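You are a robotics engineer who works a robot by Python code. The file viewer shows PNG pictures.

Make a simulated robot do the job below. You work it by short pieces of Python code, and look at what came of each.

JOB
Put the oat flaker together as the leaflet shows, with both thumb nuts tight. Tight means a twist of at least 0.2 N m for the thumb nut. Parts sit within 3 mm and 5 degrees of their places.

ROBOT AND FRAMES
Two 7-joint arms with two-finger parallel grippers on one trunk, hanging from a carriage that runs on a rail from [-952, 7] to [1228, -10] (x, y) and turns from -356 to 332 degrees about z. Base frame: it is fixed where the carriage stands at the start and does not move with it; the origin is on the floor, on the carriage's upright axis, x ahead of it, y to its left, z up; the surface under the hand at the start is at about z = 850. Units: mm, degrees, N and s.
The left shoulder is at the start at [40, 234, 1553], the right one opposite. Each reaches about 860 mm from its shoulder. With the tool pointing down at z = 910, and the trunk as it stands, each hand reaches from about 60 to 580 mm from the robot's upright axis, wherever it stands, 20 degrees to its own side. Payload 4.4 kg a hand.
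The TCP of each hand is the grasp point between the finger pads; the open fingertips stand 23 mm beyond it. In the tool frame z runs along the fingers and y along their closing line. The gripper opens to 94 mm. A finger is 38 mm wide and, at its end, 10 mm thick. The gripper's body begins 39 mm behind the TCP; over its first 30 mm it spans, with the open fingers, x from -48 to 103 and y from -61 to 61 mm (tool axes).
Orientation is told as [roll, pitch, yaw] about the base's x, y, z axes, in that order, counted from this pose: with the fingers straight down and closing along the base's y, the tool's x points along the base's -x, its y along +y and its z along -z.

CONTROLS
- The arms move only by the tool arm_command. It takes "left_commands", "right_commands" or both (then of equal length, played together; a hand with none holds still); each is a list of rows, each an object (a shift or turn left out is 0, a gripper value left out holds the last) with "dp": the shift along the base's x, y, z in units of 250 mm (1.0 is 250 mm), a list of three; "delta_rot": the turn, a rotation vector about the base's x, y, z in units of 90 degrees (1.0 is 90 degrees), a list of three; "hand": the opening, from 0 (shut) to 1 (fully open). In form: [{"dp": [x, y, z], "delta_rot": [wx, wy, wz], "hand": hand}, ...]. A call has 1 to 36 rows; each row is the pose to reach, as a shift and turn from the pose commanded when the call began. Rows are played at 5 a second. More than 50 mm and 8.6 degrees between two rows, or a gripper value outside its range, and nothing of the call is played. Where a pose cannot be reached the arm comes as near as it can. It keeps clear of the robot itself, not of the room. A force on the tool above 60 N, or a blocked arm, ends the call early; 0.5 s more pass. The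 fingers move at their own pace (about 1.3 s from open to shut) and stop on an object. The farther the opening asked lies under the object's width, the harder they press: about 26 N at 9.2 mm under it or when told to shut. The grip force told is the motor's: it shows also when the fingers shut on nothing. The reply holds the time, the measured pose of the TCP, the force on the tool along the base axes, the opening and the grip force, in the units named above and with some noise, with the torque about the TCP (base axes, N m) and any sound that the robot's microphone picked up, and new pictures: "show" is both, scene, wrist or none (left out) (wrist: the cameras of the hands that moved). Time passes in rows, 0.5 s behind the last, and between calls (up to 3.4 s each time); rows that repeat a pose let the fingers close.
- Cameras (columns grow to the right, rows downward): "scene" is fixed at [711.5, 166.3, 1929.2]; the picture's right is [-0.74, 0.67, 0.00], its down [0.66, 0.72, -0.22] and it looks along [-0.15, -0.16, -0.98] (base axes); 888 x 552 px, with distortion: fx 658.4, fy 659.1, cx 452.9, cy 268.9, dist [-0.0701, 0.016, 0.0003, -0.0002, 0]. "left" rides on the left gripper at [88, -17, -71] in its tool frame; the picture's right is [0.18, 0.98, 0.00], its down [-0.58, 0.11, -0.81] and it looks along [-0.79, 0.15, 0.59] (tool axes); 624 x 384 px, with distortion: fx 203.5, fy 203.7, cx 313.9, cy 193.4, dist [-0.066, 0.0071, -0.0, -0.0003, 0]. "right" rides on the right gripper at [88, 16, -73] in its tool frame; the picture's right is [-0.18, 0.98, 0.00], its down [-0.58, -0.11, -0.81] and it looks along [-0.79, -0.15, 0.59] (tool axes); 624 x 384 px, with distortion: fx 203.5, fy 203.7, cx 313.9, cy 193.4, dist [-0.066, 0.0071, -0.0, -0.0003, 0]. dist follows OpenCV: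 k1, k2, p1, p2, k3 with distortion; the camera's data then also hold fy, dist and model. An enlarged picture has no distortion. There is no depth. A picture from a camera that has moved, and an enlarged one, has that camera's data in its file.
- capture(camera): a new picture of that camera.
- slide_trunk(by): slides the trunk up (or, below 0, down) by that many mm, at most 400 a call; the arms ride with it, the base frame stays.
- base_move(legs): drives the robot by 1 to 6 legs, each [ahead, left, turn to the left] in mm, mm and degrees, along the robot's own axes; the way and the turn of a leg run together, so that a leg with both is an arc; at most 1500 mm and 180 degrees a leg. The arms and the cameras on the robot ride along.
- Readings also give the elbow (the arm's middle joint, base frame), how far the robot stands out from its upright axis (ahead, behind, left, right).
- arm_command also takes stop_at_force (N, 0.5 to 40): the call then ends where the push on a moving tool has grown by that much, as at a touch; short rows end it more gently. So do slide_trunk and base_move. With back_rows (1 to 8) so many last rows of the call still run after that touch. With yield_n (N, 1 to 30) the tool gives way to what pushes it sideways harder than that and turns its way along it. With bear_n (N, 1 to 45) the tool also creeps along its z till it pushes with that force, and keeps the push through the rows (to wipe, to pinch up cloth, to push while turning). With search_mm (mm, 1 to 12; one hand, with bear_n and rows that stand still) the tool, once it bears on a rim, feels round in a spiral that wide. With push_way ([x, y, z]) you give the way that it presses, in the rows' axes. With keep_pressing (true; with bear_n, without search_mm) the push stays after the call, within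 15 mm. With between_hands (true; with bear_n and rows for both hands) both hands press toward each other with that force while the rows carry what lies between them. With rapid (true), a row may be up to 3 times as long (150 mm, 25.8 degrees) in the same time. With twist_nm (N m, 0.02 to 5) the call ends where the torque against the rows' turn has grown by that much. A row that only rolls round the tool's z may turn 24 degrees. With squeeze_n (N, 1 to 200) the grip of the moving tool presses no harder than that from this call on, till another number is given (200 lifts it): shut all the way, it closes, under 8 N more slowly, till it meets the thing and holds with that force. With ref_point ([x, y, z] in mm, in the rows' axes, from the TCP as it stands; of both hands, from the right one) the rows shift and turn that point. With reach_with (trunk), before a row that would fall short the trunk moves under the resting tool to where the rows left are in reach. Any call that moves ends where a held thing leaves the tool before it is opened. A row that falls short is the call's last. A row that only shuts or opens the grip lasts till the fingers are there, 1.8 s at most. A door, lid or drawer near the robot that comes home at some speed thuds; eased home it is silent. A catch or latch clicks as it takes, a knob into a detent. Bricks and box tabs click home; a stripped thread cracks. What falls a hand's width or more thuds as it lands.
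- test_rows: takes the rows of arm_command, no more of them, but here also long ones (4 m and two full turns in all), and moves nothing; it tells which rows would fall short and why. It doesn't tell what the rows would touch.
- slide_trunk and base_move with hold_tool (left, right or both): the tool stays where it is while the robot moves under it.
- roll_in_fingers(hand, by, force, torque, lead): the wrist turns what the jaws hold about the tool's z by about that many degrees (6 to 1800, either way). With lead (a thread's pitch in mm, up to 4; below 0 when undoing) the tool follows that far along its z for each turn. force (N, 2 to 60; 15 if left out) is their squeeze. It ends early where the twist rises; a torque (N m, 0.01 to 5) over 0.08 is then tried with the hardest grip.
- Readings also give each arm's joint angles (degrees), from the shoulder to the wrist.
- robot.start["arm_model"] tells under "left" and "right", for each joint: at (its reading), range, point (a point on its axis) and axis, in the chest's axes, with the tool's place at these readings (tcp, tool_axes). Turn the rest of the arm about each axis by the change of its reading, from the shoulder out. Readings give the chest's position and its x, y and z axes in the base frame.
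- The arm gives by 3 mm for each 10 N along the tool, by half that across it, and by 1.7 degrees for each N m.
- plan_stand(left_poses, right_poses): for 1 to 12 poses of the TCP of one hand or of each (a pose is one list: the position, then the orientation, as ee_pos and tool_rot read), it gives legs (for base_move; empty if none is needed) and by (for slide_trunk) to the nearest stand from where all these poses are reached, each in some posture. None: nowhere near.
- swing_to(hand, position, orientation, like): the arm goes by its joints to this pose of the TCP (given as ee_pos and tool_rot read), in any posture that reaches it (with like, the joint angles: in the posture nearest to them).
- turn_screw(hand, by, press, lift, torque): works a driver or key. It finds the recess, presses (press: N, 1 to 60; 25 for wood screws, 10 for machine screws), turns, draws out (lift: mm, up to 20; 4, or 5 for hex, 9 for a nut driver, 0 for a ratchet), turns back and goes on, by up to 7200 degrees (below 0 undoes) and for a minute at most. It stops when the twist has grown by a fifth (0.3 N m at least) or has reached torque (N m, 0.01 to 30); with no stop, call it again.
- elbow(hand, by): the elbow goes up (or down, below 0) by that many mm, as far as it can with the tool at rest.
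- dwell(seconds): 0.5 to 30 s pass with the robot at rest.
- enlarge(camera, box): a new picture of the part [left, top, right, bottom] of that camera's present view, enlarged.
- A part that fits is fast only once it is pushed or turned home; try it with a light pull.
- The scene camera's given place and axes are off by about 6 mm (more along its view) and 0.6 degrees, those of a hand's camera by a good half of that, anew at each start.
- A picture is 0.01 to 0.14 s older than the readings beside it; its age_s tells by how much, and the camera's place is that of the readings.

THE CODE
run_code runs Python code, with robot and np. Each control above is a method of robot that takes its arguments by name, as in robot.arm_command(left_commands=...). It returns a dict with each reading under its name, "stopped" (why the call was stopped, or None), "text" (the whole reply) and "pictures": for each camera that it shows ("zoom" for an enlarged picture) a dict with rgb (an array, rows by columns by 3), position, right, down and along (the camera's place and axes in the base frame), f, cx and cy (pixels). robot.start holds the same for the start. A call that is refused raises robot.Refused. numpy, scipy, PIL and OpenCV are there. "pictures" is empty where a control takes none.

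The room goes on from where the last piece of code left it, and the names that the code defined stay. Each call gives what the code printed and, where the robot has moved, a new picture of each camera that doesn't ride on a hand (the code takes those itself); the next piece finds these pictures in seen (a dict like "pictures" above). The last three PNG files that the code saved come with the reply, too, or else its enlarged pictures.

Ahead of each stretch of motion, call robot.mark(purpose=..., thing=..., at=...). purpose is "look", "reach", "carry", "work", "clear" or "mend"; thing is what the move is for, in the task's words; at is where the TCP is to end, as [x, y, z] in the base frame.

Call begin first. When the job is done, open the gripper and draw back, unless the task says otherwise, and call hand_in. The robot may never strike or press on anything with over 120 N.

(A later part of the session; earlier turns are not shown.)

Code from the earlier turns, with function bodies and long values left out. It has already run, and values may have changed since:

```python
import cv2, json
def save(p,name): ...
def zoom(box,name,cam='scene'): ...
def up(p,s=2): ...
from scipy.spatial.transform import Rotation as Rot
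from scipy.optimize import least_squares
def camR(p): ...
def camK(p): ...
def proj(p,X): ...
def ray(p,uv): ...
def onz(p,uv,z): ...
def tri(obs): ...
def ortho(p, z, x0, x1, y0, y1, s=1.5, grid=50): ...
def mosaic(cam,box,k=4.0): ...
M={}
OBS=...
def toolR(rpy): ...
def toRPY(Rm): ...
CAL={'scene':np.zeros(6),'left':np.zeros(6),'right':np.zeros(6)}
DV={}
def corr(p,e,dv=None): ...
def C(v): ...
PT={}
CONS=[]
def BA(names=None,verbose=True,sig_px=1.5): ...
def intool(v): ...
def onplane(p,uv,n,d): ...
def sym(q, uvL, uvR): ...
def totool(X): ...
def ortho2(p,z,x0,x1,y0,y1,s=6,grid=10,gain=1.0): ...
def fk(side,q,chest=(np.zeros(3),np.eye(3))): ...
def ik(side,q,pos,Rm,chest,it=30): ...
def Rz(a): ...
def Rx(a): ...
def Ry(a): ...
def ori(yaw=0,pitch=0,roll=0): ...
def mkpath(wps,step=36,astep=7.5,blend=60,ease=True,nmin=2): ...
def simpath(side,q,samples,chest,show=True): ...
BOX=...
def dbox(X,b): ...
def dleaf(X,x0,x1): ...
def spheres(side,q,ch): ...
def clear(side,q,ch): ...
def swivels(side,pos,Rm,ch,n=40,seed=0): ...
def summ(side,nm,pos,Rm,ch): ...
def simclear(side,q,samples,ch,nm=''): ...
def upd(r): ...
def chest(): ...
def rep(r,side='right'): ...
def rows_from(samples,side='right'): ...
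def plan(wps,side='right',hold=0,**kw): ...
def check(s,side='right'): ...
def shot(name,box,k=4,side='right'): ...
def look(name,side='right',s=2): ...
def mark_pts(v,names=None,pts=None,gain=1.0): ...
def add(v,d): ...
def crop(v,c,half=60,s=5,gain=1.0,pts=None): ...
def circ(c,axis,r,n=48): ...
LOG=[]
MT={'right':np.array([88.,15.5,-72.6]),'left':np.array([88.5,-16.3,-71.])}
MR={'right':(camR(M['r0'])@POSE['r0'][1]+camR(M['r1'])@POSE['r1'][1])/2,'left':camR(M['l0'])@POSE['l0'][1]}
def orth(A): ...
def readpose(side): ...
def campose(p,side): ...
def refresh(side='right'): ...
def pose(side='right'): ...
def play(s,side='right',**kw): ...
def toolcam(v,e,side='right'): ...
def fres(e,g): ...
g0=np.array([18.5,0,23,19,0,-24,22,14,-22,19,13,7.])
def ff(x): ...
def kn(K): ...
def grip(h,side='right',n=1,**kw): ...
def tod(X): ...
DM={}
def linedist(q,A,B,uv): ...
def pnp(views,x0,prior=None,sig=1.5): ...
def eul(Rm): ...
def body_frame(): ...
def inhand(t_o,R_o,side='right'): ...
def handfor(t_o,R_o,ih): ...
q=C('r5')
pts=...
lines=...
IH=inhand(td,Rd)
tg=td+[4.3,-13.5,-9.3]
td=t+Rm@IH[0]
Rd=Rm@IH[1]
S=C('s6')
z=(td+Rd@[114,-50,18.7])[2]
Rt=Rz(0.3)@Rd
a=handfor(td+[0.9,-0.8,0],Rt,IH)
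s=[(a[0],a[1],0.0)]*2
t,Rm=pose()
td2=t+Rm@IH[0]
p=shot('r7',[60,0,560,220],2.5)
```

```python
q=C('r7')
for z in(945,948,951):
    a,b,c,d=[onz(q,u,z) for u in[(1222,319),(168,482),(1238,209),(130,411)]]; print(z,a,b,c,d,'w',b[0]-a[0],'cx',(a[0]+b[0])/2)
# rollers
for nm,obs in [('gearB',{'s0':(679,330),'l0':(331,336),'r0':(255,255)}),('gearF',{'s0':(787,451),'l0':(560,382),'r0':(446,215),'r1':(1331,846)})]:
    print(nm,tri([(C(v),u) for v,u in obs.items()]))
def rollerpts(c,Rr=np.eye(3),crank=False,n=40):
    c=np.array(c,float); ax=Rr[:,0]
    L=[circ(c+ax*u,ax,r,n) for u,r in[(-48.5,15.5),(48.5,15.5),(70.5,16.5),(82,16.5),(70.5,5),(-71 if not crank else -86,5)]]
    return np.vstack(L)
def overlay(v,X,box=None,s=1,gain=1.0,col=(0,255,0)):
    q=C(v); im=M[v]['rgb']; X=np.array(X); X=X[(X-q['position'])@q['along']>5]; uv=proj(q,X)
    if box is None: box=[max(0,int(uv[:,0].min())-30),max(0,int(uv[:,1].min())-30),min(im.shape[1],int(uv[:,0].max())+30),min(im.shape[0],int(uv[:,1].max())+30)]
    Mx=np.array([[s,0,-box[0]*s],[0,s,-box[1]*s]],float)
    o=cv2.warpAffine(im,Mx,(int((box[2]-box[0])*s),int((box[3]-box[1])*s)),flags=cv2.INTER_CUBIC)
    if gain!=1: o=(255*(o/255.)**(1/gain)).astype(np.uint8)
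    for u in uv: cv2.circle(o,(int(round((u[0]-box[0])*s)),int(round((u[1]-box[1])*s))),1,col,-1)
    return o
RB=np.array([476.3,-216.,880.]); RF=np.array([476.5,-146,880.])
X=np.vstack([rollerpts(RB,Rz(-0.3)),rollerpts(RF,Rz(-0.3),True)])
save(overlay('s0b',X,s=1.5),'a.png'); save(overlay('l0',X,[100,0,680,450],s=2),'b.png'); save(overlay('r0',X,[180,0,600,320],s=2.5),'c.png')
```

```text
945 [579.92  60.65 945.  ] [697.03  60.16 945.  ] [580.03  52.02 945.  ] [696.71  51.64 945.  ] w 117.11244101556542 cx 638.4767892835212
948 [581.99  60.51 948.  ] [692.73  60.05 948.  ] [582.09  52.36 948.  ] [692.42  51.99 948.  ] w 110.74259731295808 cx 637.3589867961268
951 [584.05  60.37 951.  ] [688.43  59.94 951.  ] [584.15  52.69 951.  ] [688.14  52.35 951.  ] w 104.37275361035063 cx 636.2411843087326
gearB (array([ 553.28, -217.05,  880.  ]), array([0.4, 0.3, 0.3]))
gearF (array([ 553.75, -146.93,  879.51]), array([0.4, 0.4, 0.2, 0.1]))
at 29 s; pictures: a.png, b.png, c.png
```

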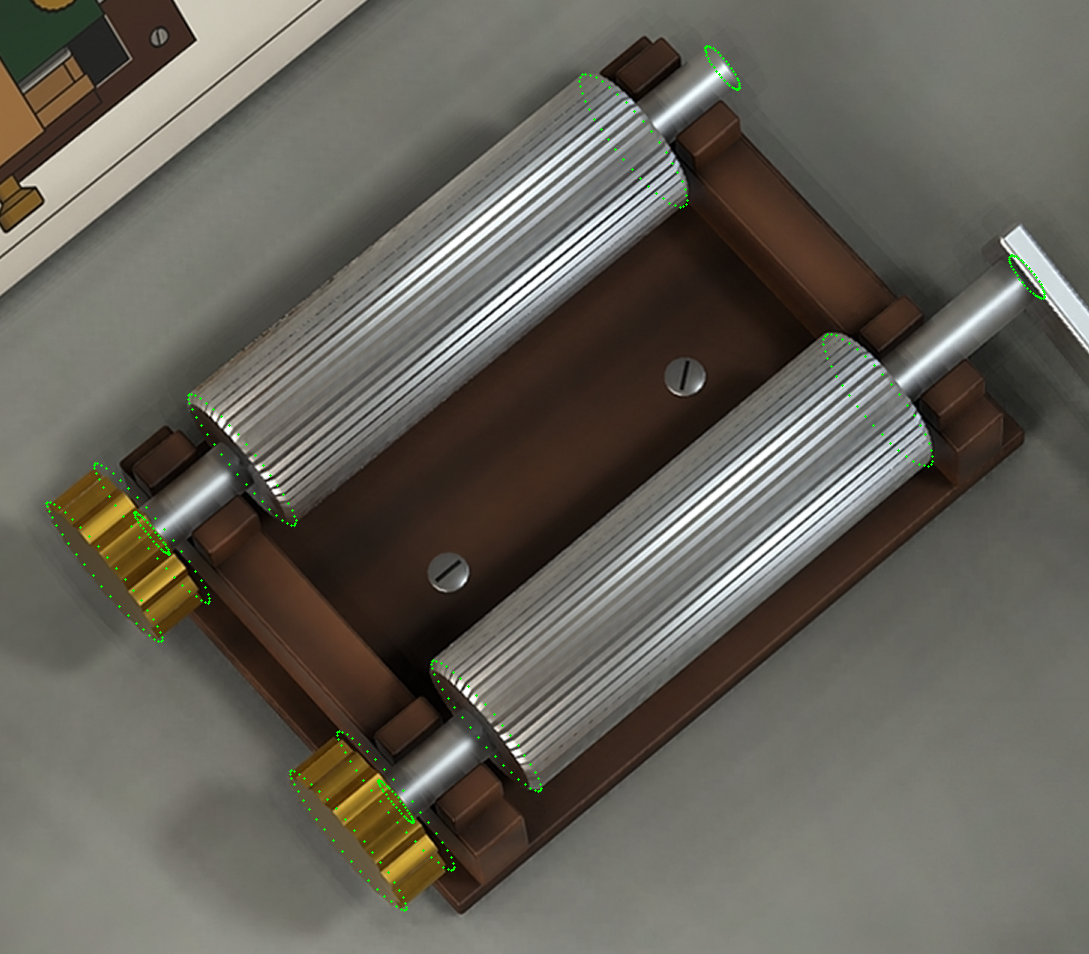

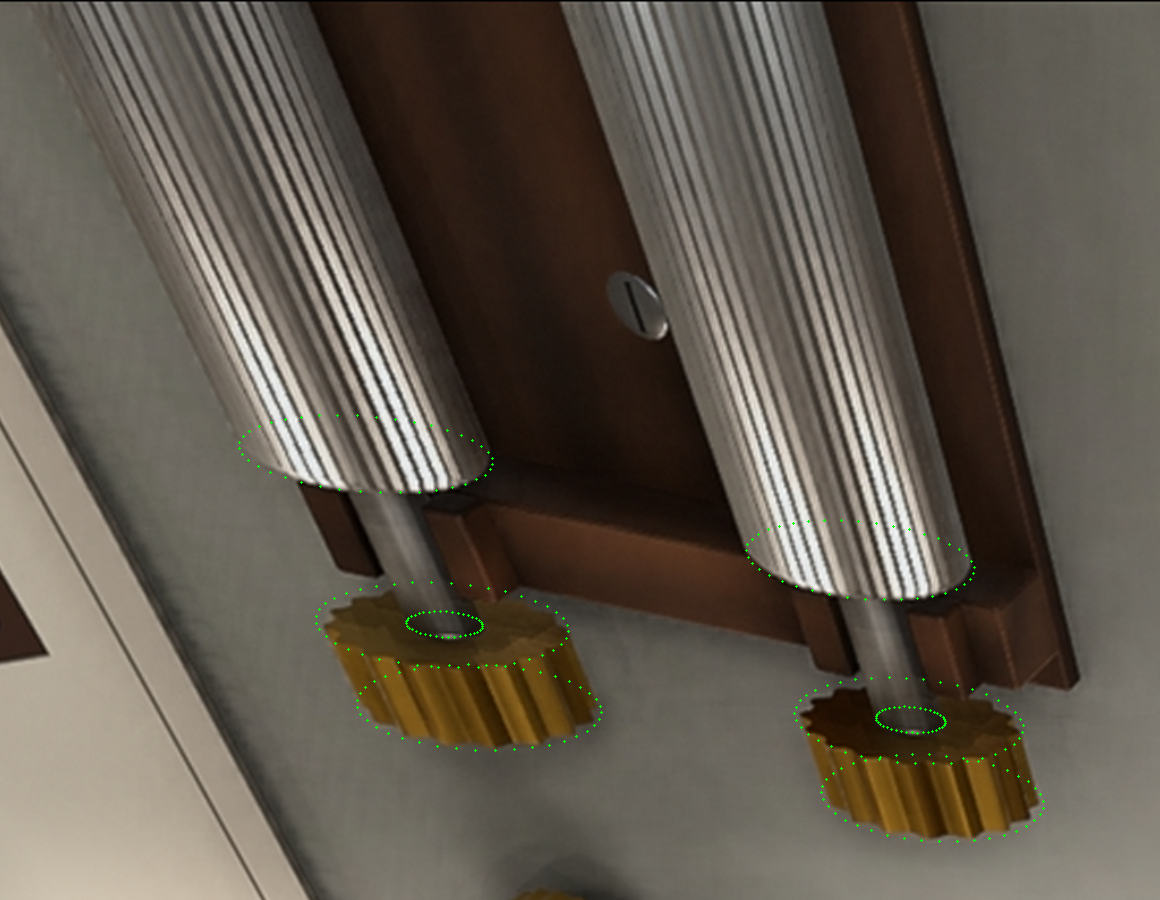

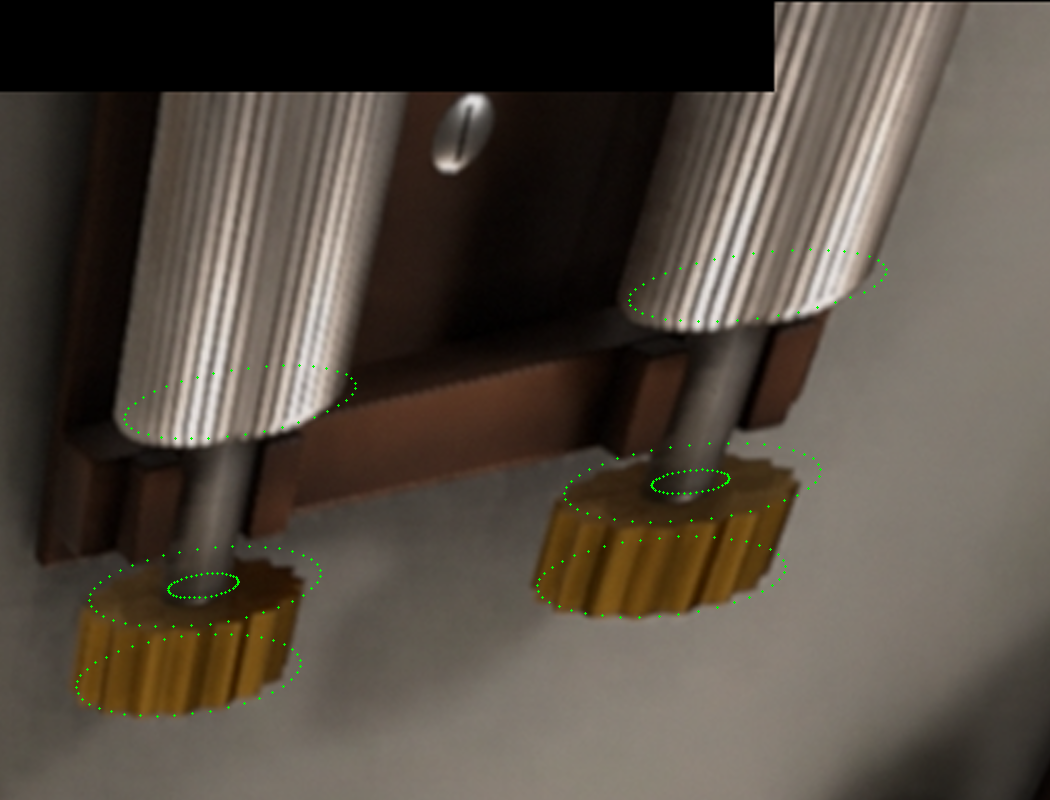

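```python
SIGV=np.array([.8,.8,.8,.1,.1,.1])
BODY={}   # points fixed in the body's frame: name -> (x,y,z or None)
def bframe(P):
    c=(P['scrA']+P['scrB']+P['scrC']+P['scrD']+2*P['studL']+2*P['studR'])/8
    d=(P['scrC']+P['scrD']-P['scrA']-P['scrB'])/2; e=(P['scrB']+P['scrD']-P['scrA']-P['scrC'])/2
    yaw=(np.degrees(np.arctan2(d[1],d[0]))*166+(np.degrees(np.arctan2(e[1],e[0]))-90)*100)/266
    return np.array([c[0],c[1],0.]),yaw
def BA(verbose=True,sig_px=1.5,show=None):
    names=[k for k,o in OBS.items() if len(o)>1 or k in BODY]
    views=sorted({v for k in names for v in OBS[k]}); hv=[v for v in views if M[v]['cam']!='scene']
    def init(k):
        if k in PT: return PT[k]
        if k in BODY:
            c,yw=bframe(PT); return c+Rz(yw)@np.array(BODY[k][:3],float)
        return tri([(C(v),uv) for v,uv in OBS[k].items()])[0]
    x0=np.concatenate([CAL['scene'],CAL['left'],CAL['right']]+[DV.get(v,np.zeros(6)) for v in hv]+[init(k) for k in names])
    n0=18+6*len(hv)
    byv={v:[(i,OBS[k][v]) for i,k in enumerate(names) if v in OBS[k]] for v in views}
    def unpack(x): return {'scene':x[:6],'left':x[6:12],'right':x[12:18]},{v:x[18+6*i:24+6*i] for i,v in enumerate(hv)},x[n0:].reshape(-1,3)
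    def f(x,det=False):
        cal,dv,P=unpack(x); r=[]; d={}
        for v in views:
            q=corr(M[v],cal[M[v]['cam']],dv.get(v))
            e=proj(q,P[[i for i,_ in byv[v]]])-np.array([uv for _,uv in byv[v]])
            d[v]={names[i]:ee for (i,_),ee in zip(byv[v],e)}
            e=e.ravel()/sig_px; r.append(e*np.sqrt(2/(np.sqrt(1+e*e/4)+1)))
        r.append(cal['scene']/np.array([5,5,9,.5,.5,.5]))
        for h in('left','right'): r.append(cal[h]/np.array([2.5,2.5,3.5,.35,.35,.35]))
        for v in hv: r.append(dv[v]/SIGV)
        Pd=dict(zip(names,P))
        for c in CONS: r.append(np.atleast_1d(c(Pd,cal)))
        c,yw=bframe(Pd); Rb=Rz(yw)
        for k,b in BODY.items(): r.append((Rb.T@(Pd[k]-c)-np.array(b[:3]))/np.array([.3,.3,10]))
        return d if det else np.concatenate(r)
    s=least_squares(f,x0,x_scale='jac')
    cal,dv,P=unpack(s.x); CAL.update({k:v.copy() for k,v in cal.items()}); DV.update({k:v.copy() for k,v in dv.items()})
    sd=np.sqrt(np.diag(np.linalg.inv(s.jac.T@s.jac))); PT.update({k:p.copy() for k,p in zip(names,P)})
    d=f(s.x,True)
    for i,k in enumerate(('scene','left','right')): print(k,np.round(cal[k],2).tolist(),'+-',np.round(sd[6*i:6*i+6],2).tolist())
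    for i,k in enumerate(names):
        if (show and k in show) or max(np.linalg.norm(d[v][k]) for v in OBS[k])>3.5: print(k,P[i],'sd',sd[n0+3*i:n0+3*i+3],{v:round(float(np.linalg.norm(d[v][k])),1) for v in OBS[k]})
    print({k:np.round(v,2).tolist() for k,v in DV.items()},'cost',round(s.cost,1)); print('body',bframe(PT),'cam in tool',toolcam('r2',CAL['right'])['position'])
    return s
BODY.update(pRf=(-51.1,49.7,950),pLf=(51.1,49.7,950),pRb=(-51.1,42,950),pLb=(51.1,42,950))
add('r7',dict(pRf=(1222,319),pLf=(168,482),pRb=(1238,209),pLb=(130,411)))
CONS.append(lambda P,c:np.array([P['pRf'][2]-P['pLf'][2],P['pRb'][2]-P['pLb'][2],P['pRf'][2]-P['pRb'][2]])/0.2)
CONS.append(lambda P,c:(np.linalg.norm(P['studL']-P['studR'])-120)/0.25)
s=BA(show=['scrA','scrC','studL','studR','pRf','nut1','nut2','wLb','crS1'])
```

```text
scene [2.91, -3.65, 2.27, -0.16, 0.21, -0.19] +- [2.4, 2.36, 2.87, 0.13, 0.13, 0.13]
left [-0.57, 2.81, -2.23, -0.06, -0.54, -0.1] +- [1.32, 1.63, 1.59, 0.14, 0.15, 0.15]
right [2.68, -3.57, 1.03, -0.13, -0.25, 0.02] +- [0.57, 1.08, 1.36, 0.1, 0.11, 0.12]
scrA [550.02 -39.33 862.64] sd [0.63 0.72 1.69] {'l0': 0.3, 'r0': 0.2, 'r2': 0.7}
scrC [716.37 -40.81 862.99] sd [0.61 0.68 1.7 ] {'s0': 0.8, 'r0': 0.6, 'r1': 0.4, 'r4': 0.5}
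studR [ 573.78   10.31 1026.32] sd [0.61 0.73 1.66] {'s0': 2.3, 'l0': 0.4, 'r0': 0.9}
studL [ 693.64    9.69 1027.15] sd [0.61 0.66 1.67] {'s0': 0.4, 'l0': 1.3, 'r0': 1.3, 'r1': 1.4}
nut1 [ 612.81 -234.8   865.75] sd [0.6  0.57 1.69] {'s0': 0.7, 'l0': 0.6, 'r0': 0.6, 'r2': 1.5, 'r4': 0.8}
nut2 [632.76 -74.37 865.79] sd [0.59 0.67 1.7 ] {'s0': 0.6, 'r0': 0.7, 'r2': 0.6, 'r4': 0.1}
crS1 [ 507.02 -181.51  854.64] sd [0.62 0.68 1.76] {'s0': 0.5, 'l0': 0.4, 'r0': 0.9, 'r1': 1.4}
wLb [701.27 -39.61 997.4 ] sd [0.62 0.64 1.67] {'s0': 0.9, 'r0': 1.5, 'r1': 0.9}
pRf [583.01  60.   951.82] sd [0.67 0.68 1.76] {'r7': 0.2}
{'l0': [-0.06, 0.29, -0.12, -0.0, -0.04, -0.01], 'r0': [-0.23, 0.08, 0.12, -0.01, -0.06, -0.02], 'r1': [0.53, -0.34, -0.62, 0.02, 0.01, 0.02], 'r2': [-0.38, -0.14, 0.05, -0.02, 0.01, -0.04], 'r4': [-0.3, -0.07, 0.47, -0.01, -0.01, 0.04], 'r7': [0.65, 0.11, 0.03, 0.0, 0.02, 0.01]} cost 30.3
body (array([633.68,   9.93,   0.  ]), np.float64(-0.5161613835645491)) cam in tool [ 88.46  18.98 -69.32]
at 29 s; pictures: none, as the robot has not moved
```

```python
def fit_fingers():
    def ff(x):
        g=np.concatenate([x[6:9],[19,0,-24],x[9:15]])
        return np.concatenate([fres(x[:6],g)/1.5,(x[3:6]-CAL['right'][3:])/0.03,[(x[8]-22.7)/0.3]])
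    s=least_squares(ff,np.concatenate([CAL['right'],g0[:3],g0[6:]]),loss='soft_l1')
    cf=toolcam('r2',s.x[:6])['position']; cb=toolcam('r2',CAL['right'])['position']; print('cam in finger frame',cf,'by BA',cb,'cost',s.cost,'MT would be',MT['right']+cf-cb)
    return cf,cb
cf,cb=fit_fingers(); MT['right']=MT['right']+cf-cb
print(np.array([l['read'][1].T@(l['cam']['position']-l['read'][0]) for l in LOG]).round(1))
print(np.array([np.degrees(Rot.from_matrix(campose(l['cam'],'right')[1].T@l['read'][1]).as_rotvec()) for l in LOG]).round(2))
BC,BY=bframe(PT); RBd=Rz(BY)
def B(x,y,z): return BC+RBd@np.array([x,y,z],float)
for nm,obs in [('gearB',{'s0':(679,330),'l0':(331,336),'r0':(255,255)}),('gearF',{'s0':(787,451),'l0':(560,382),'r0':(446,215),'r1':(1331,846)})]:
    print(nm,tri([(C(v),u) for v,u in obs.items()]))
save(ortho2(C('s0b'),880,330,570,-250,-70,5.5),'a.png')
# slot depth from the side view
q=C('r1'); n=RBd[:,0]
for uv in[(380,826),(483,820),(530,816),(655,804),(768,799),(570,756),(585,763),(682,744),(699,757),(990,546),(742,572)]:
    X=onplane(q,uv,n,n@B(69,0,0)); print(uv,RBd.T@(X-BC))
q=C('l0')
for uv in[(808,652),(905,668),(945,676),(1015,690),(1051,697),(1143,714),(921,627),(959,633),(1024,643),(1061,650),(906,457),(1165,508)]:
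    X=onplane(q,uv,n,n@B(-69,0,0)); print(uv,RBd.T@(X-BC))
```

```text
cam in finger frame [ 87.86  18.71 -69.98] by BA [ 88.46  18.98 -69.32] cost 16.26203025086639 MT would be [ 87.09  15.84 -73.46]
[[ 86.7  16.7 -71.4]
 [ 87.3  16.6 -71.8]
 [ 87.4  17.1 -74.2]
 [ 87.   17.8 -73.1]
 [ 87.6  16.2 -73.3]
 [ 86.8  16.  -73.3]]
[[-0.07 -0.1   0.02]
 [-0.11  0.01  0.03]
 [-0.16 -0.03  0.03]
 [-0.28 -0.08  0.14]
 [-0.18 -0.02 -0.08]
 [-0.19 -0.11 -0.02]]
gearB (array([ 554.05, -217.03,  879.83]), array([0.3, 0.3, 0.2]))
gearF (array([ 554.91, -146.98,  879.35]), array([0.4, 0.3, 0.1, 0. ]))
(380, 826) [ 69.    48.1  998.01]
(483, 820) [ 69.    20.15 998.54]
(530, 816) [ 69.     8.22 998.32]
(655, 804) [ 69.   -22.31 997.28]
(768, 799) [ 69.   -50.38 998.4 ]
(570, 756) [ 69.    18.66 975.62]
(585, 763) [ 69.    11.22 979.21]
(682, 744) [ 69.   -11.54 974.4 ]
(699, 757) [ 69.   -20.74 980.56]
(990, 546) [ 69.   -49.73 864.28]
(742, 572) [ 69.    48.49 862.7 ]
(808, 652) [-69.   -48.99 997.37]
(905, 668) [-69.   -21.45 996.99]
(945, 676) [-69.    -9.74 997.53]
(1015, 690) [-69.    11.01 998.51]
(1051, 697) [-69.    21.8  998.91]
(1143, 714) [-69.    49.79 999.5 ]
(921, 627) [-69.   -21.22 973.94]
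(959, 633) [-69.    -9.74 973.5 ]
(1024, 643) [-69.    10.2  972.58]
(1061, 650) [-69.    21.82 972.79]
(906, 457) [-69.   -47.52 864.45]
(1165, 508) [-69.    49.07 863.31]
at 29 s; pictures: a.png
```

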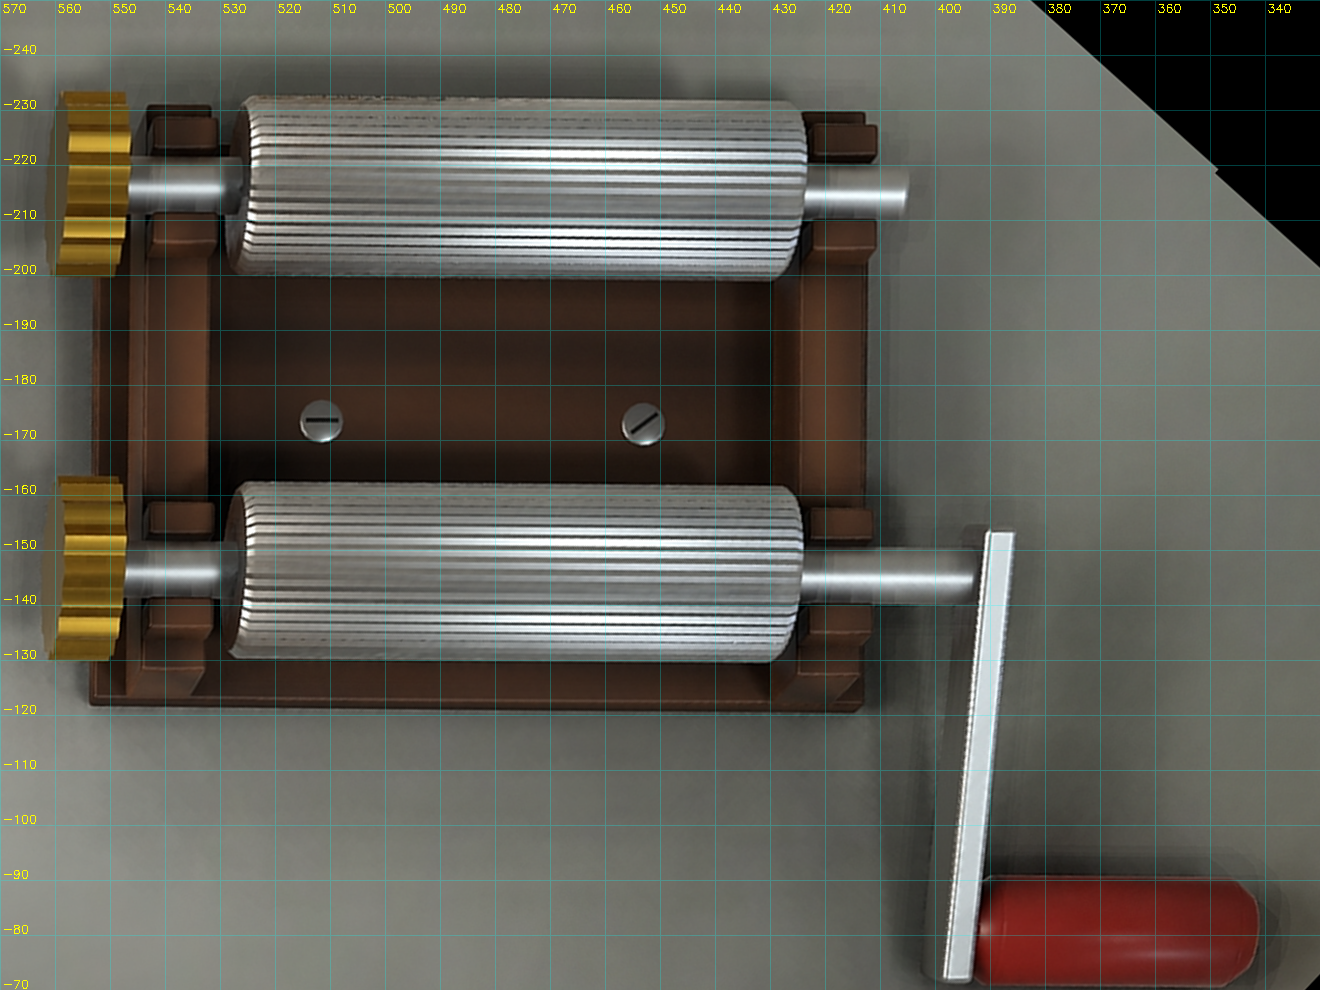

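```python
dR=Rot.from_rotvec(np.radians([-0.13,-0.04,0.02])).as_matrix(); MR['right']=MR['right']@dR
cf,cb=fit_fingers(); MT['right']=MT['right']+cf-cb
def boxpts(lo,hi,d=8):
    g=[np.linspace(a,b,max(2,int((b-a)/d)+1)) for a,b in zip(lo,hi)]; X=np.stack(np.meshgrid(*g),-1).reshape(-1,3)
    m=np.zeros(len(X),bool)
    for k in range(3): m|=(X[:,k]==g[k][0])|(X[:,k]==g[k][-1])
    return X[m]
GB=np.vstack([boxpts([-30,-48,-57],[30,48,-38]),boxpts([-28,-48,-100],[28,48,-57]),boxpts([-57,-20,-118],[-28,22,-64]),boxpts([72,-2,-95],[112,36,-55]),boxpts([28,0,-120],[75,30,-75]),boxpts([-50,-50,-205],[50,50,-100],14)])
def fingerpts(w):
    F=np.vstack([boxpts([-19,0,2],[19,10,23],5),boxpts([-19,0,-25],[19,13.5,2],6),boxpts([-21,0,-38],[21,15,-25],6)])+[0,w/2,0]
    return np.vstack([F,F*[1,-1,1]])
BOX.update(body=([564.5,-41,849],[703,61,998]),studR=([570.5,7,990],[577,13.5,1027.5]),studL=([690.5,6,990],[697,13,1027.5]),hopper=([778,-18,849],[850,93,925]),flange=([745,-5,849],[890,80,854]),cradle=([400,-234,849],[562,-120,896]),crank=([340,-155,849],[400,-70,887]),table=([-300,-500,800],[1500,138,849]),drawer=([582,55,861],[686,87,914]))
def handclear(s,keys=None,extra=None,tag=''):
    out=[]
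    for p,Rm,h in s:
        G_=np.vstack([GB,fingerpts(max(h*94,10))]+([extra] if extra is not None else [])); X=p+G_@Rm.T
        d={k:dbox(X,b).min() for k,b in BOX.items() if keys is None or k in keys}; d['leaf']=dleaf(X,401,825).min()
        k=min(d,key=d.get); out.append('%d%s'%(round(d[k]),k[:5]))
    print(tag,' '.join(out))
RB=np.array([476.0,-215.8,879.6]); RF=np.array([476.6,-145.8,879.5]); DG=5.0
Rg=ori(179.5); Gb=RB+RBd@[8,0,0]+[0,0,23-DG]
p0,Rm0=pose()
s0=[(p0+[0,0,-1.2],Rm0,0.0),(p0+[0,0,-2.2],Rm0,0.0),(p0+[0,0,-2.2],Rm0,0.36)]
s1=mkpath([(p0+[0,0,-2.2],Rm0,0.36),(p0+[-3,55,60],Rm0,0.45),(np.array([560,110,1075.]),ori(120,15),0.55),(np.array([490,-120,1060.]),ori(172,0),0.55),(Gb+[0,0,90],Rg,0.55),(Gb+[0,0,48],Rg,0.55)],blend=[0,40,70,70,30,0])
s=s0+s1; check(s); handclear(s)
```

```text
cam in finger frame [ 87.66  18.87 -69.83] by BA [ 87.86  18.71 -69.98] cost 14.58710754087092 MT would be [ 86.9   16.   -73.32]
24 rows; every row is in reach
  sim err 0.0 q [-17.  54. -95. 105. -26. -54.   0.] elb [ 732. -202. 1320.] clr 58 body
 0body 0body 0body 0body 4drawe 32drawe 50body 41body 33body 38body 48body 45studR 41studR 23studR 21studR 41studR 53body 65body 84body 106body 86cradl 61cradl 37cradl 27cradl
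at 29 s; pictures: scene
```

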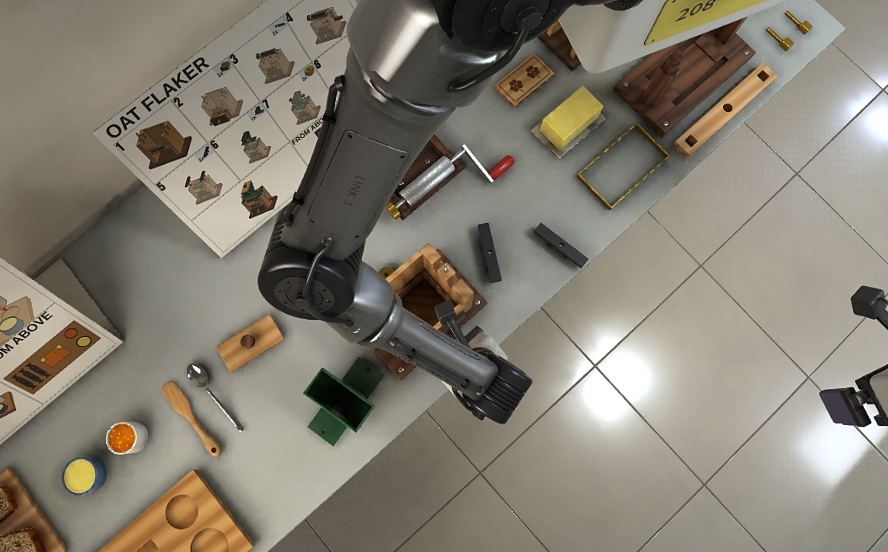

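```python
robot.mark(purpose='clear',thing='drawer',at=(p0+[-3,45,50]).tolist())
s=[(p0+[0,0,-2.2],Rm0,0.0),(p0+[0,0,-2.2],Rm0,0.36)]+mkpath([(p0+[0,0,-2.2],Rm0,0.36),(p0+[-3,45,50],Rm0,0.45)],step=28)
play(s)
robot.mark(purpose='reach',thing='plain roller',at=Gb.tolist())
s=plan([(np.array([555,115,1075.]),ori(120,15),0.55),(np.array([485,-120,1060.]),ori(172,0),0.55),(Gb+[0,0,90],Rg,0.55),(Gb+[0,0,42],Rg,0.55)],blend=[0,70,70,30,0]); handclear(s)
play(s); p=shot('r8',[130,0,520,260],3.5)
X=np.vstack([rollerpts(RB,RBd),rollerpts(RF,RBd,True)]); save(overlay('r8',X,[0,0,p['rgb'].shape[1],p['rgb'].shape[0]]),'a.png')
M['s8']=mosaic('scene',[345,230,500,390],6); save(M['s8'],'b.png')
```

```text
t 31.7 stop None | pos [630.3, 137.6, 942.8] rot [0.5, 32.4, 90.2] F [-0.3, -0.8, -0.3] T [0.0, 0.03, -0.01] w 41.4 gf 0.0
   q [11.7, 39.5, -56.4, 84.3, 47.9, -91.6, 19.2] elbow [716.4, -32.8, 1257.0] chest [251.1, -3.0, 1552.7]
   > right joints allow a turn about the tool's z of: [210.0, -200.0]
   by camera [630.   136.81 942.44] [ 0.45 32.38 90.2 ] | off goal [-1.87 -2.02 -1.45] [0.09 0.03 0.03] | read-cam [0.3  0.79 0.36]
 34drawe 39body 32body 31body 41body 53body 48studR 39studR 24studR 27studR 50studR 58body 72body 90body 102cradl 81cradl 55cradl 31cradl 21cradl
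t 35.9 stop None | pos [487.9, -212.6, 940.1] rot [-0.4, 0.1, 179.6] F [0.0, 1.1, 0.2] T [-0.02, -0.02, 0.01] w 51.6 gf 0.0
   q [-17.1, 53.7, -94.0, 103.5, -26.1, -53.6, 0.4] elbow [731.2, -202.2, 1316.8] chest [251.1, -2.9, 1552.7]
   > right joints allow a turn about the tool's z of: [250.0, -200.0]
   by camera [ 487.11 -213.03  939.78] [ -0.44   0.15 179.6 ] | off goal [3.11 2.85 0.18] [ 0.44 -0.15  0.1 ] | read-cam [0.79 0.43 0.32]
at 36 s; pictures: scene, a.png, b.png
```

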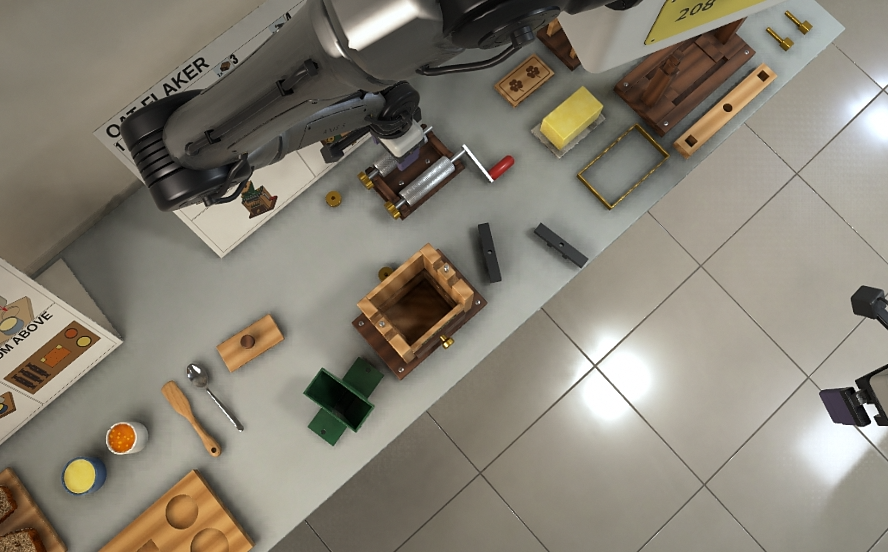

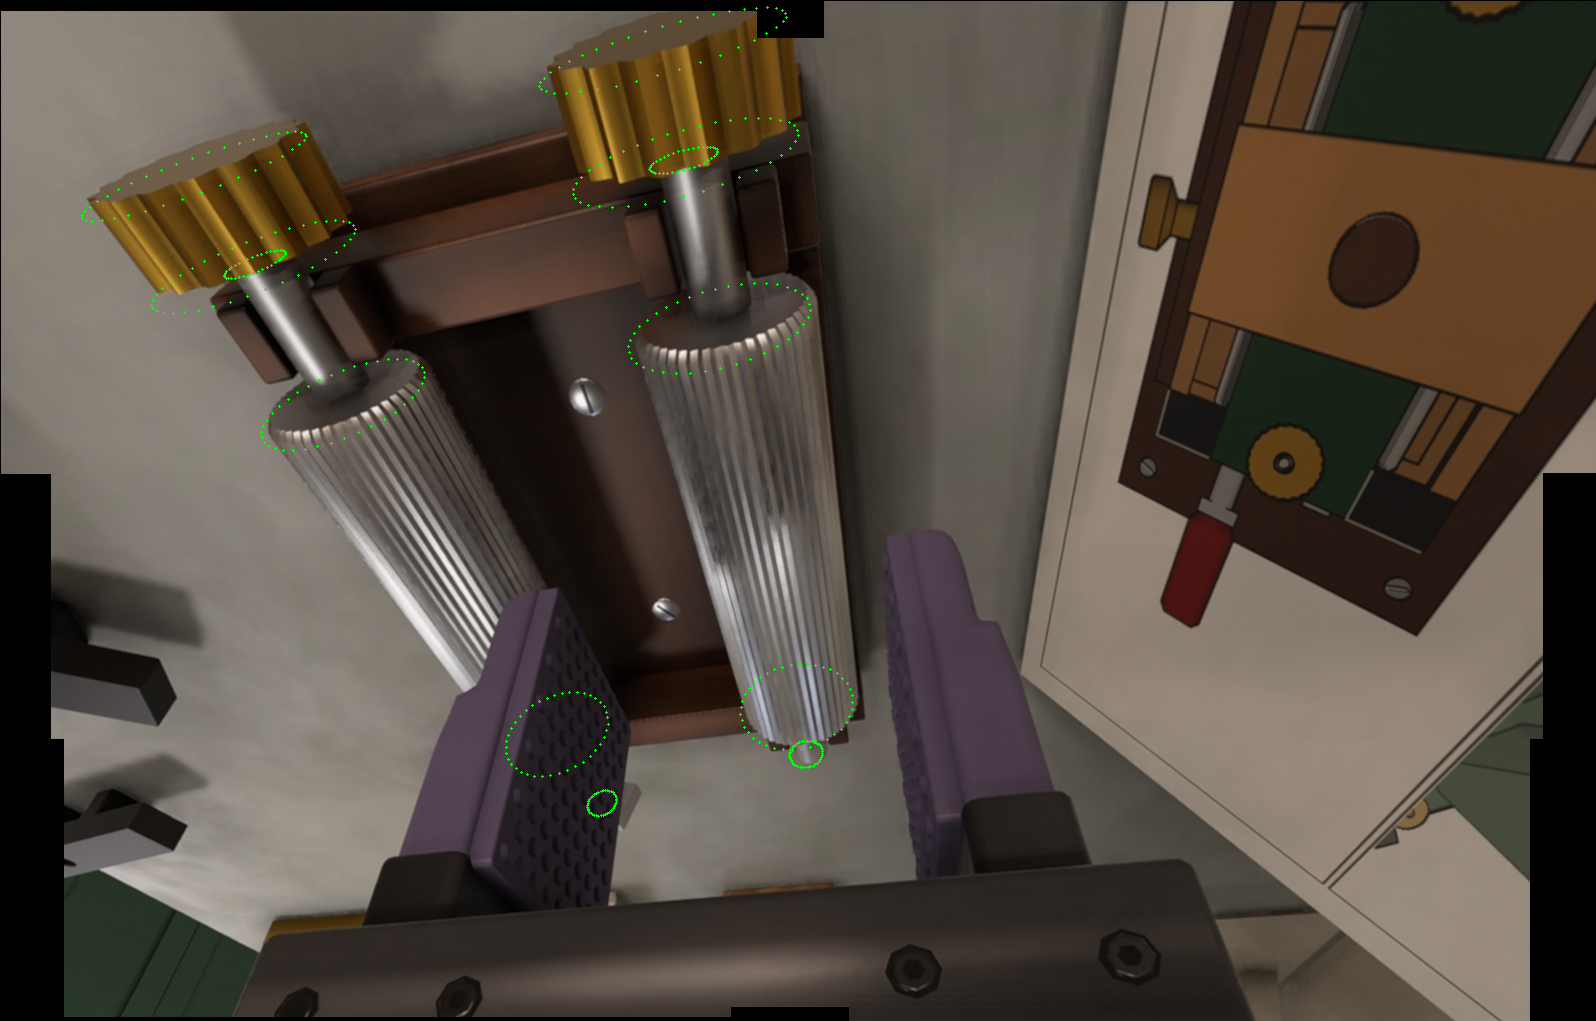

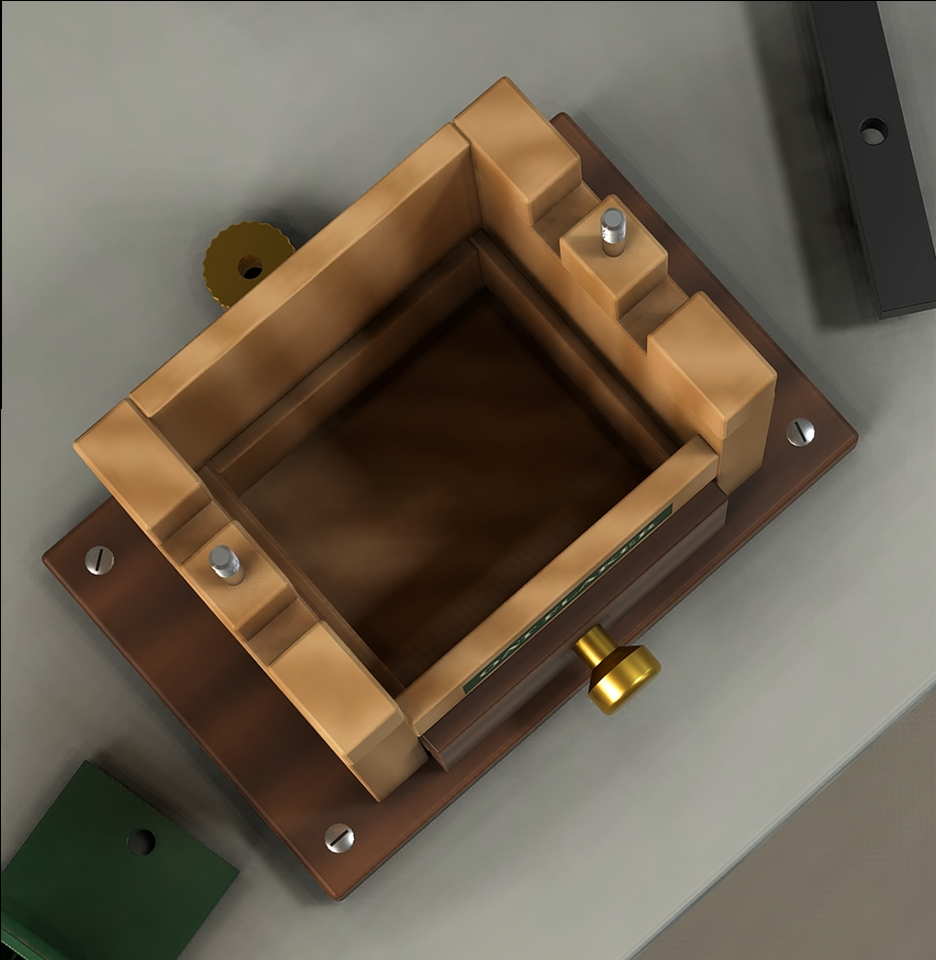

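```python
add('r8',dict(crS1=(587,397),crS2=(665,609))); add('s0',dict(crS2=(928,252)))
s=BA(show=['crS1','crS2','studL','studR'])
BC,BY=bframe(PT); RBd=Rz(BY)
save(ortho2(C('s8'),909,570,700,-45,100,6,gain=1.5),'a.png')
save(crop('r8',(690,190),190,3,1.4),'b.png')
save(crop('r8',(800,690),100,5,1.4),'c.png')
```

```text
scene [3.02, -3.64, 1.8, -0.16, 0.21, -0.2] +- [2.38, 2.33, 2.63, 0.13, 0.13, 0.13]
left [-0.54, 2.97, -2.51, -0.05, -0.53, -0.1] +- [1.3, 1.52, 1.48, 0.14, 0.15, 0.15]
right [2.58, -3.47, 0.8, -0.12, -0.24, 0.01] +- [0.55, 1.02, 1.2, 0.1, 0.11, 0.11]
studR [ 573.71   10.32 1026.5 ] sd [0.6  0.71 1.49] {'s0': 2.3, 'l0': 0.4, 'r0': 0.9}
studL [ 693.58    9.71 1027.34] sd [0.61 0.65 1.5 ] {'s0': 0.4, 'l0': 1.3, 'r0': 1.3, 'r1': 1.3}
crS1 [ 506.91 -181.65  854.76] sd [0.57 0.62 1.54] {'s0': 0.4, 'l0': 0.5, 'r0': 0.8, 'r1': 1.5, 'r8': 0.3}
crS2 [ 446.76 -181.14  854.81] sd [1.01 0.78 1.88] {'r8': 0.0, 's0': 0.0}
{'l0': [-0.06, 0.3, -0.13, -0.0, -0.04, -0.01], 'r0': [-0.28, 0.14, 0.14, -0.01, -0.06, -0.02], 'r1': [0.61, -0.31, -0.58, 0.02, 0.02, 0.02], 'r2': [-0.27, -0.12, 0.08, -0.02, 0.02, -0.04], 'r4': [-0.21, -0.06, 0.51, -0.01, -0.0, 0.04], 'r7': [0.77, 0.09, 0.02, 0.0, 0.02, 0.01], 'r8': [-0.36, -0.09, -0.13, 0.01, -0.02, -0.01]} cost 30.6
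body (array([633.62,   9.94,   0.  ]), np.float64(-0.5065577777993375)) cam in tool [ 87.8   18.8  -70.05]
at 36 s; pictures: a.png, b.png, c.png
```

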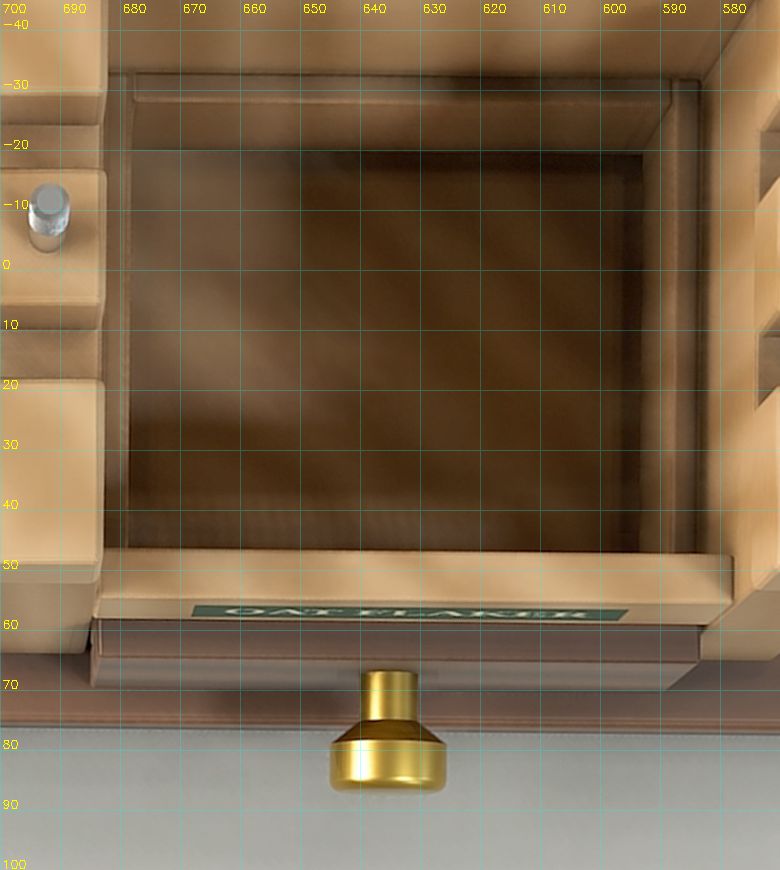

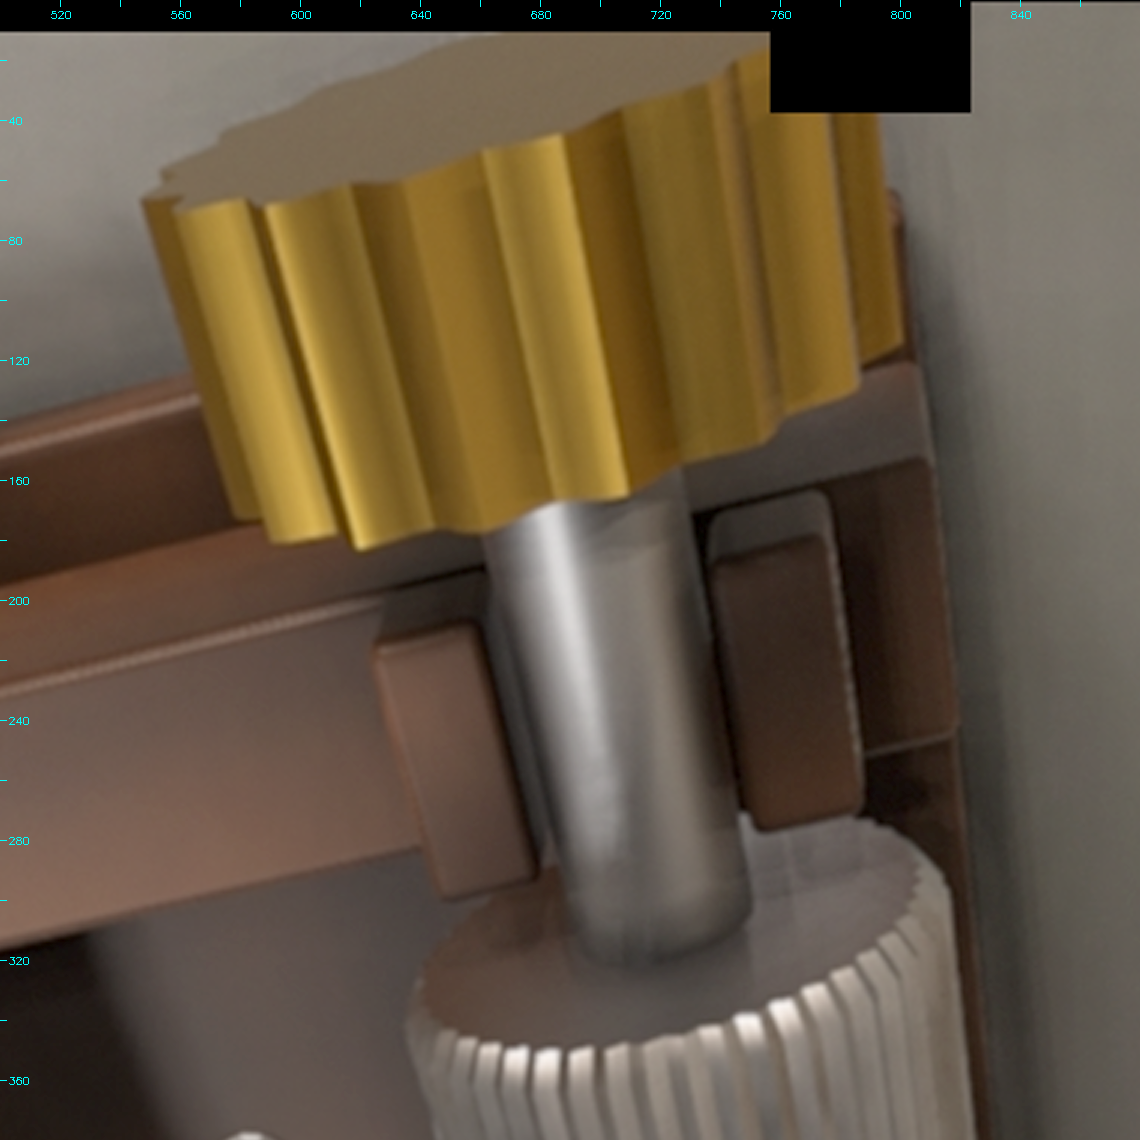

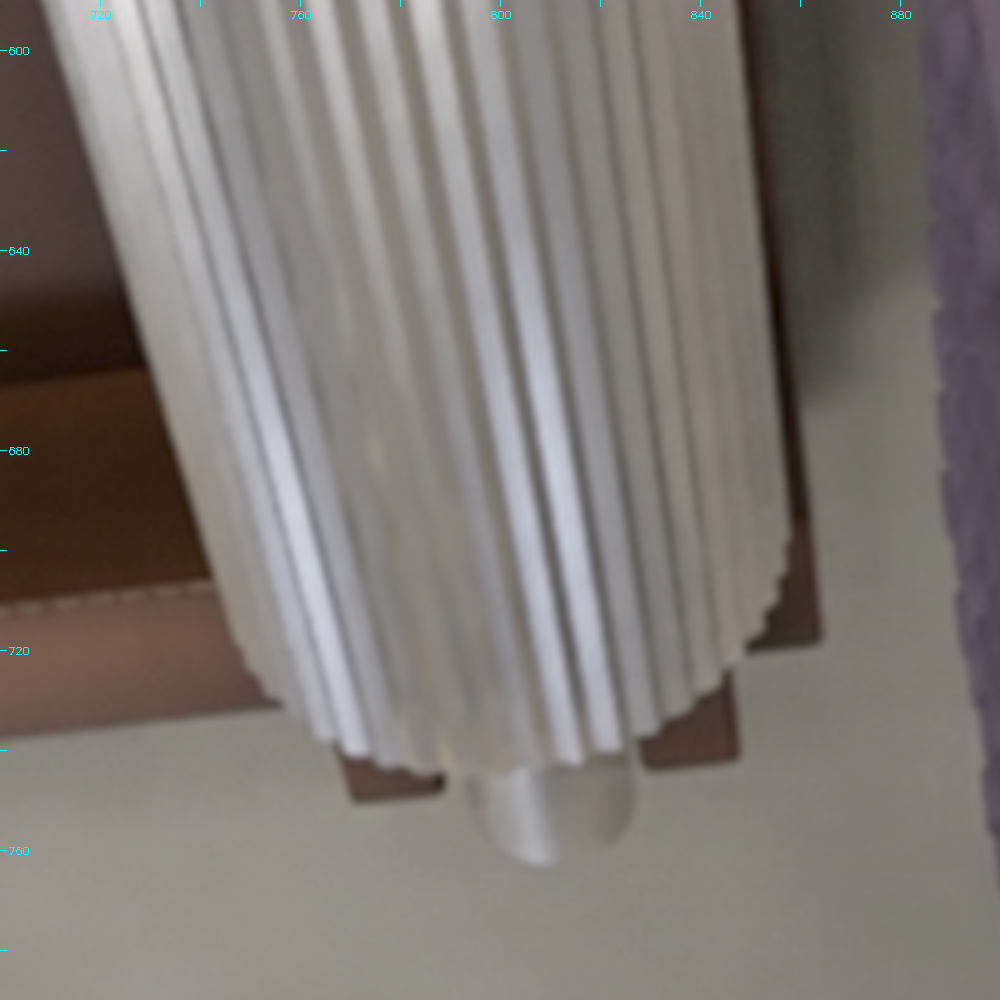

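```python
def curve_res(q,X,uv,closed=True):
    P=proj(q,X); A=P; Bp=np.roll(P,-1,0)
    if not closed: A=A[:-1]; Bp=Bp[:-1]
    d=Bp-A; L=np.maximum((d*d).sum(1),1e-9); t=np.clip(((np.array(uv)-A)*d).sum(1)/L,0,1)
    e=np.array(uv)-(A+t[:,None]*d); i=np.argmin((e*e).sum(1))
    return np.sign(d[i,0]*e[i,1]-d[i,1]*e[i,0])*np.linalg.norm(e[i])
def sil_res(q,c,ax,R,uv):
    d=ray(q,uv); o=np.array(q['position']); n=np.cross(d,ax); sn=np.linalg.norm(n); n/=sn
    dist=abs((c-o)@n); tt=np.cross(c-o,ax)@n/sn; depth=abs(tt*(d@q['along']))
    return (dist-R)*q['f']/depth
RD=dict(R=15.5,L=49.5,gi=71.5,go=83.5,gr=15.7,se=71.)
def roller_res(q,c,ax,D,picks):
    r=[]
    cv={'j':(D['L'],5),'e':(D['L'],D['R']-1),'fe':(-D['L']+1,D['R']),'se':(-D['se'],5),'gi':(D['gi'],D['gr']),'go':(D['go'],D['gr'])}
    for k,uvs in picks.items():
        for uv in uvs:
            if k=='sil': r.append(sil_res(q,c,ax,D['R'],uv))
            elif k=='ssil': r.append(sil_res(q,c,ax,5,uv))
            else: r.append(curve_res(q,circ(c+ax*cv[k][0],ax,cv[k][1],120),uv))
    return r
def axis_of(yaw,pit): return Rz(yaw)@Ry(-pit)@np.array([1.,0,0])
P8=dict(j=[(713.3,321.7),(733.3,316.7)],e=[(650,344),(682.7,350),(750,338.3),(796.7,311.7),(806.7,293.3),(786.7,272.7),(666.7,297.7)],
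  sil=[(644,373.3),(824,366.7),(709,591),(742,704),(848.4,591),(858,694)],fe=[(773,741.4),(815,743),(840,728.6)],ssil=[(661,180),(731,173.3),(748.3,286.7)],se=[(808,763)],
  gi=[(620.7,183.3),(709,165.7),(786.7,129.3),(590.7,181)],go=[(588.3,67.7),(687.7,44.3),(559.3,70)])
S=C('s0b'); PS=dict(sil=[tuple(proj(S,[x,y,880])[0]) for x,y in[(520,-232.4),(430,-231.6),(520,-199.9),(432,-199.0)]],se=[tuple(proj(S,[405,-216,880])[0])])
keys=['R','L','gi','go','gr','se']
def f(x):
    D=dict(zip(keys,x[5:])); ax=axis_of(x[3],x[4])
    return np.array(roller_res(C('r8'),x[:3],ax,D,P8)+roller_res(S,x[:3],ax,D,PS)+[x[4]/0.1])
s=least_squares(f,[*RB,-0.5,0]+[RD[k] for k in keys],loss='soft_l1',f_scale=1.5); print(s.x,s.fun.round(1)); print(np.sqrt(np.diag(np.linalg.inv(s.jac.T@s.jac))))
```

```text
[ 476.46 -216.55  878.01   -0.42   -0.07   15.44   50.21   72.18   83.39
   16.17   70.81] [-0.1 -0.2 -0.7 -0.9 -0.   0.  -1.2 -1.  -1.9  0.4  1.6  0.3  0.9  2.7
  1.6 -0.4  0.7 -0.4  0.3  1.3 -0.5  1.3  0.3 -0.  -0.5  0.2 -0.3  0.2
  0.1 -0.7 -1.3 -0.4  0.6 -0.6 -0.7]
[0.31 0.09 0.35 0.09 0.11 0.09 0.22 0.31 0.3  0.43 0.37]
at 36 s; pictures: none, as the robot has not moved
```

```python
RD.update(R=15.45,L=50.1,gi=72.1,go=83.4,gr=16.1,se=70.8)
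RB=np.array([476.5,-216.55,878.2]); Rg=ori(179.55); Gb=RB+RBd@[8,0,0]+[0,0,23-5.2]
s=plan([(Gb+[0,0,15],Rg,0.48),(Gb,Rg,0.45)],step=14)
play(s)
```

```text
t 37.8 stop None | pos [481.8, -217.0, 896.5] rot [0.4, -0.2, 179.6] F [0.1, -0.2, -0.5] T [0.02, -0.02, 0.01] w 42.1 gf 0.1
   q [-15.3, 48.6, -94.9, 93.5, -25.1, -48.7, 2.2] elbow [709.2, -193.9, 1293.6] chest [251.1, -3.0, 1552.8]
   > right joints allow a turn about the tool's z of: [310.0, -210.0]
   by camera [ 482.62 -216.3   894.21] [  0.34  -0.14 179.65] | off goal [-1.88  0.32 -1.79] [-0.34  0.15  0.1 ] | read-cam [-0.82 -0.7   2.29]
at 38 s; pictures: scene
```

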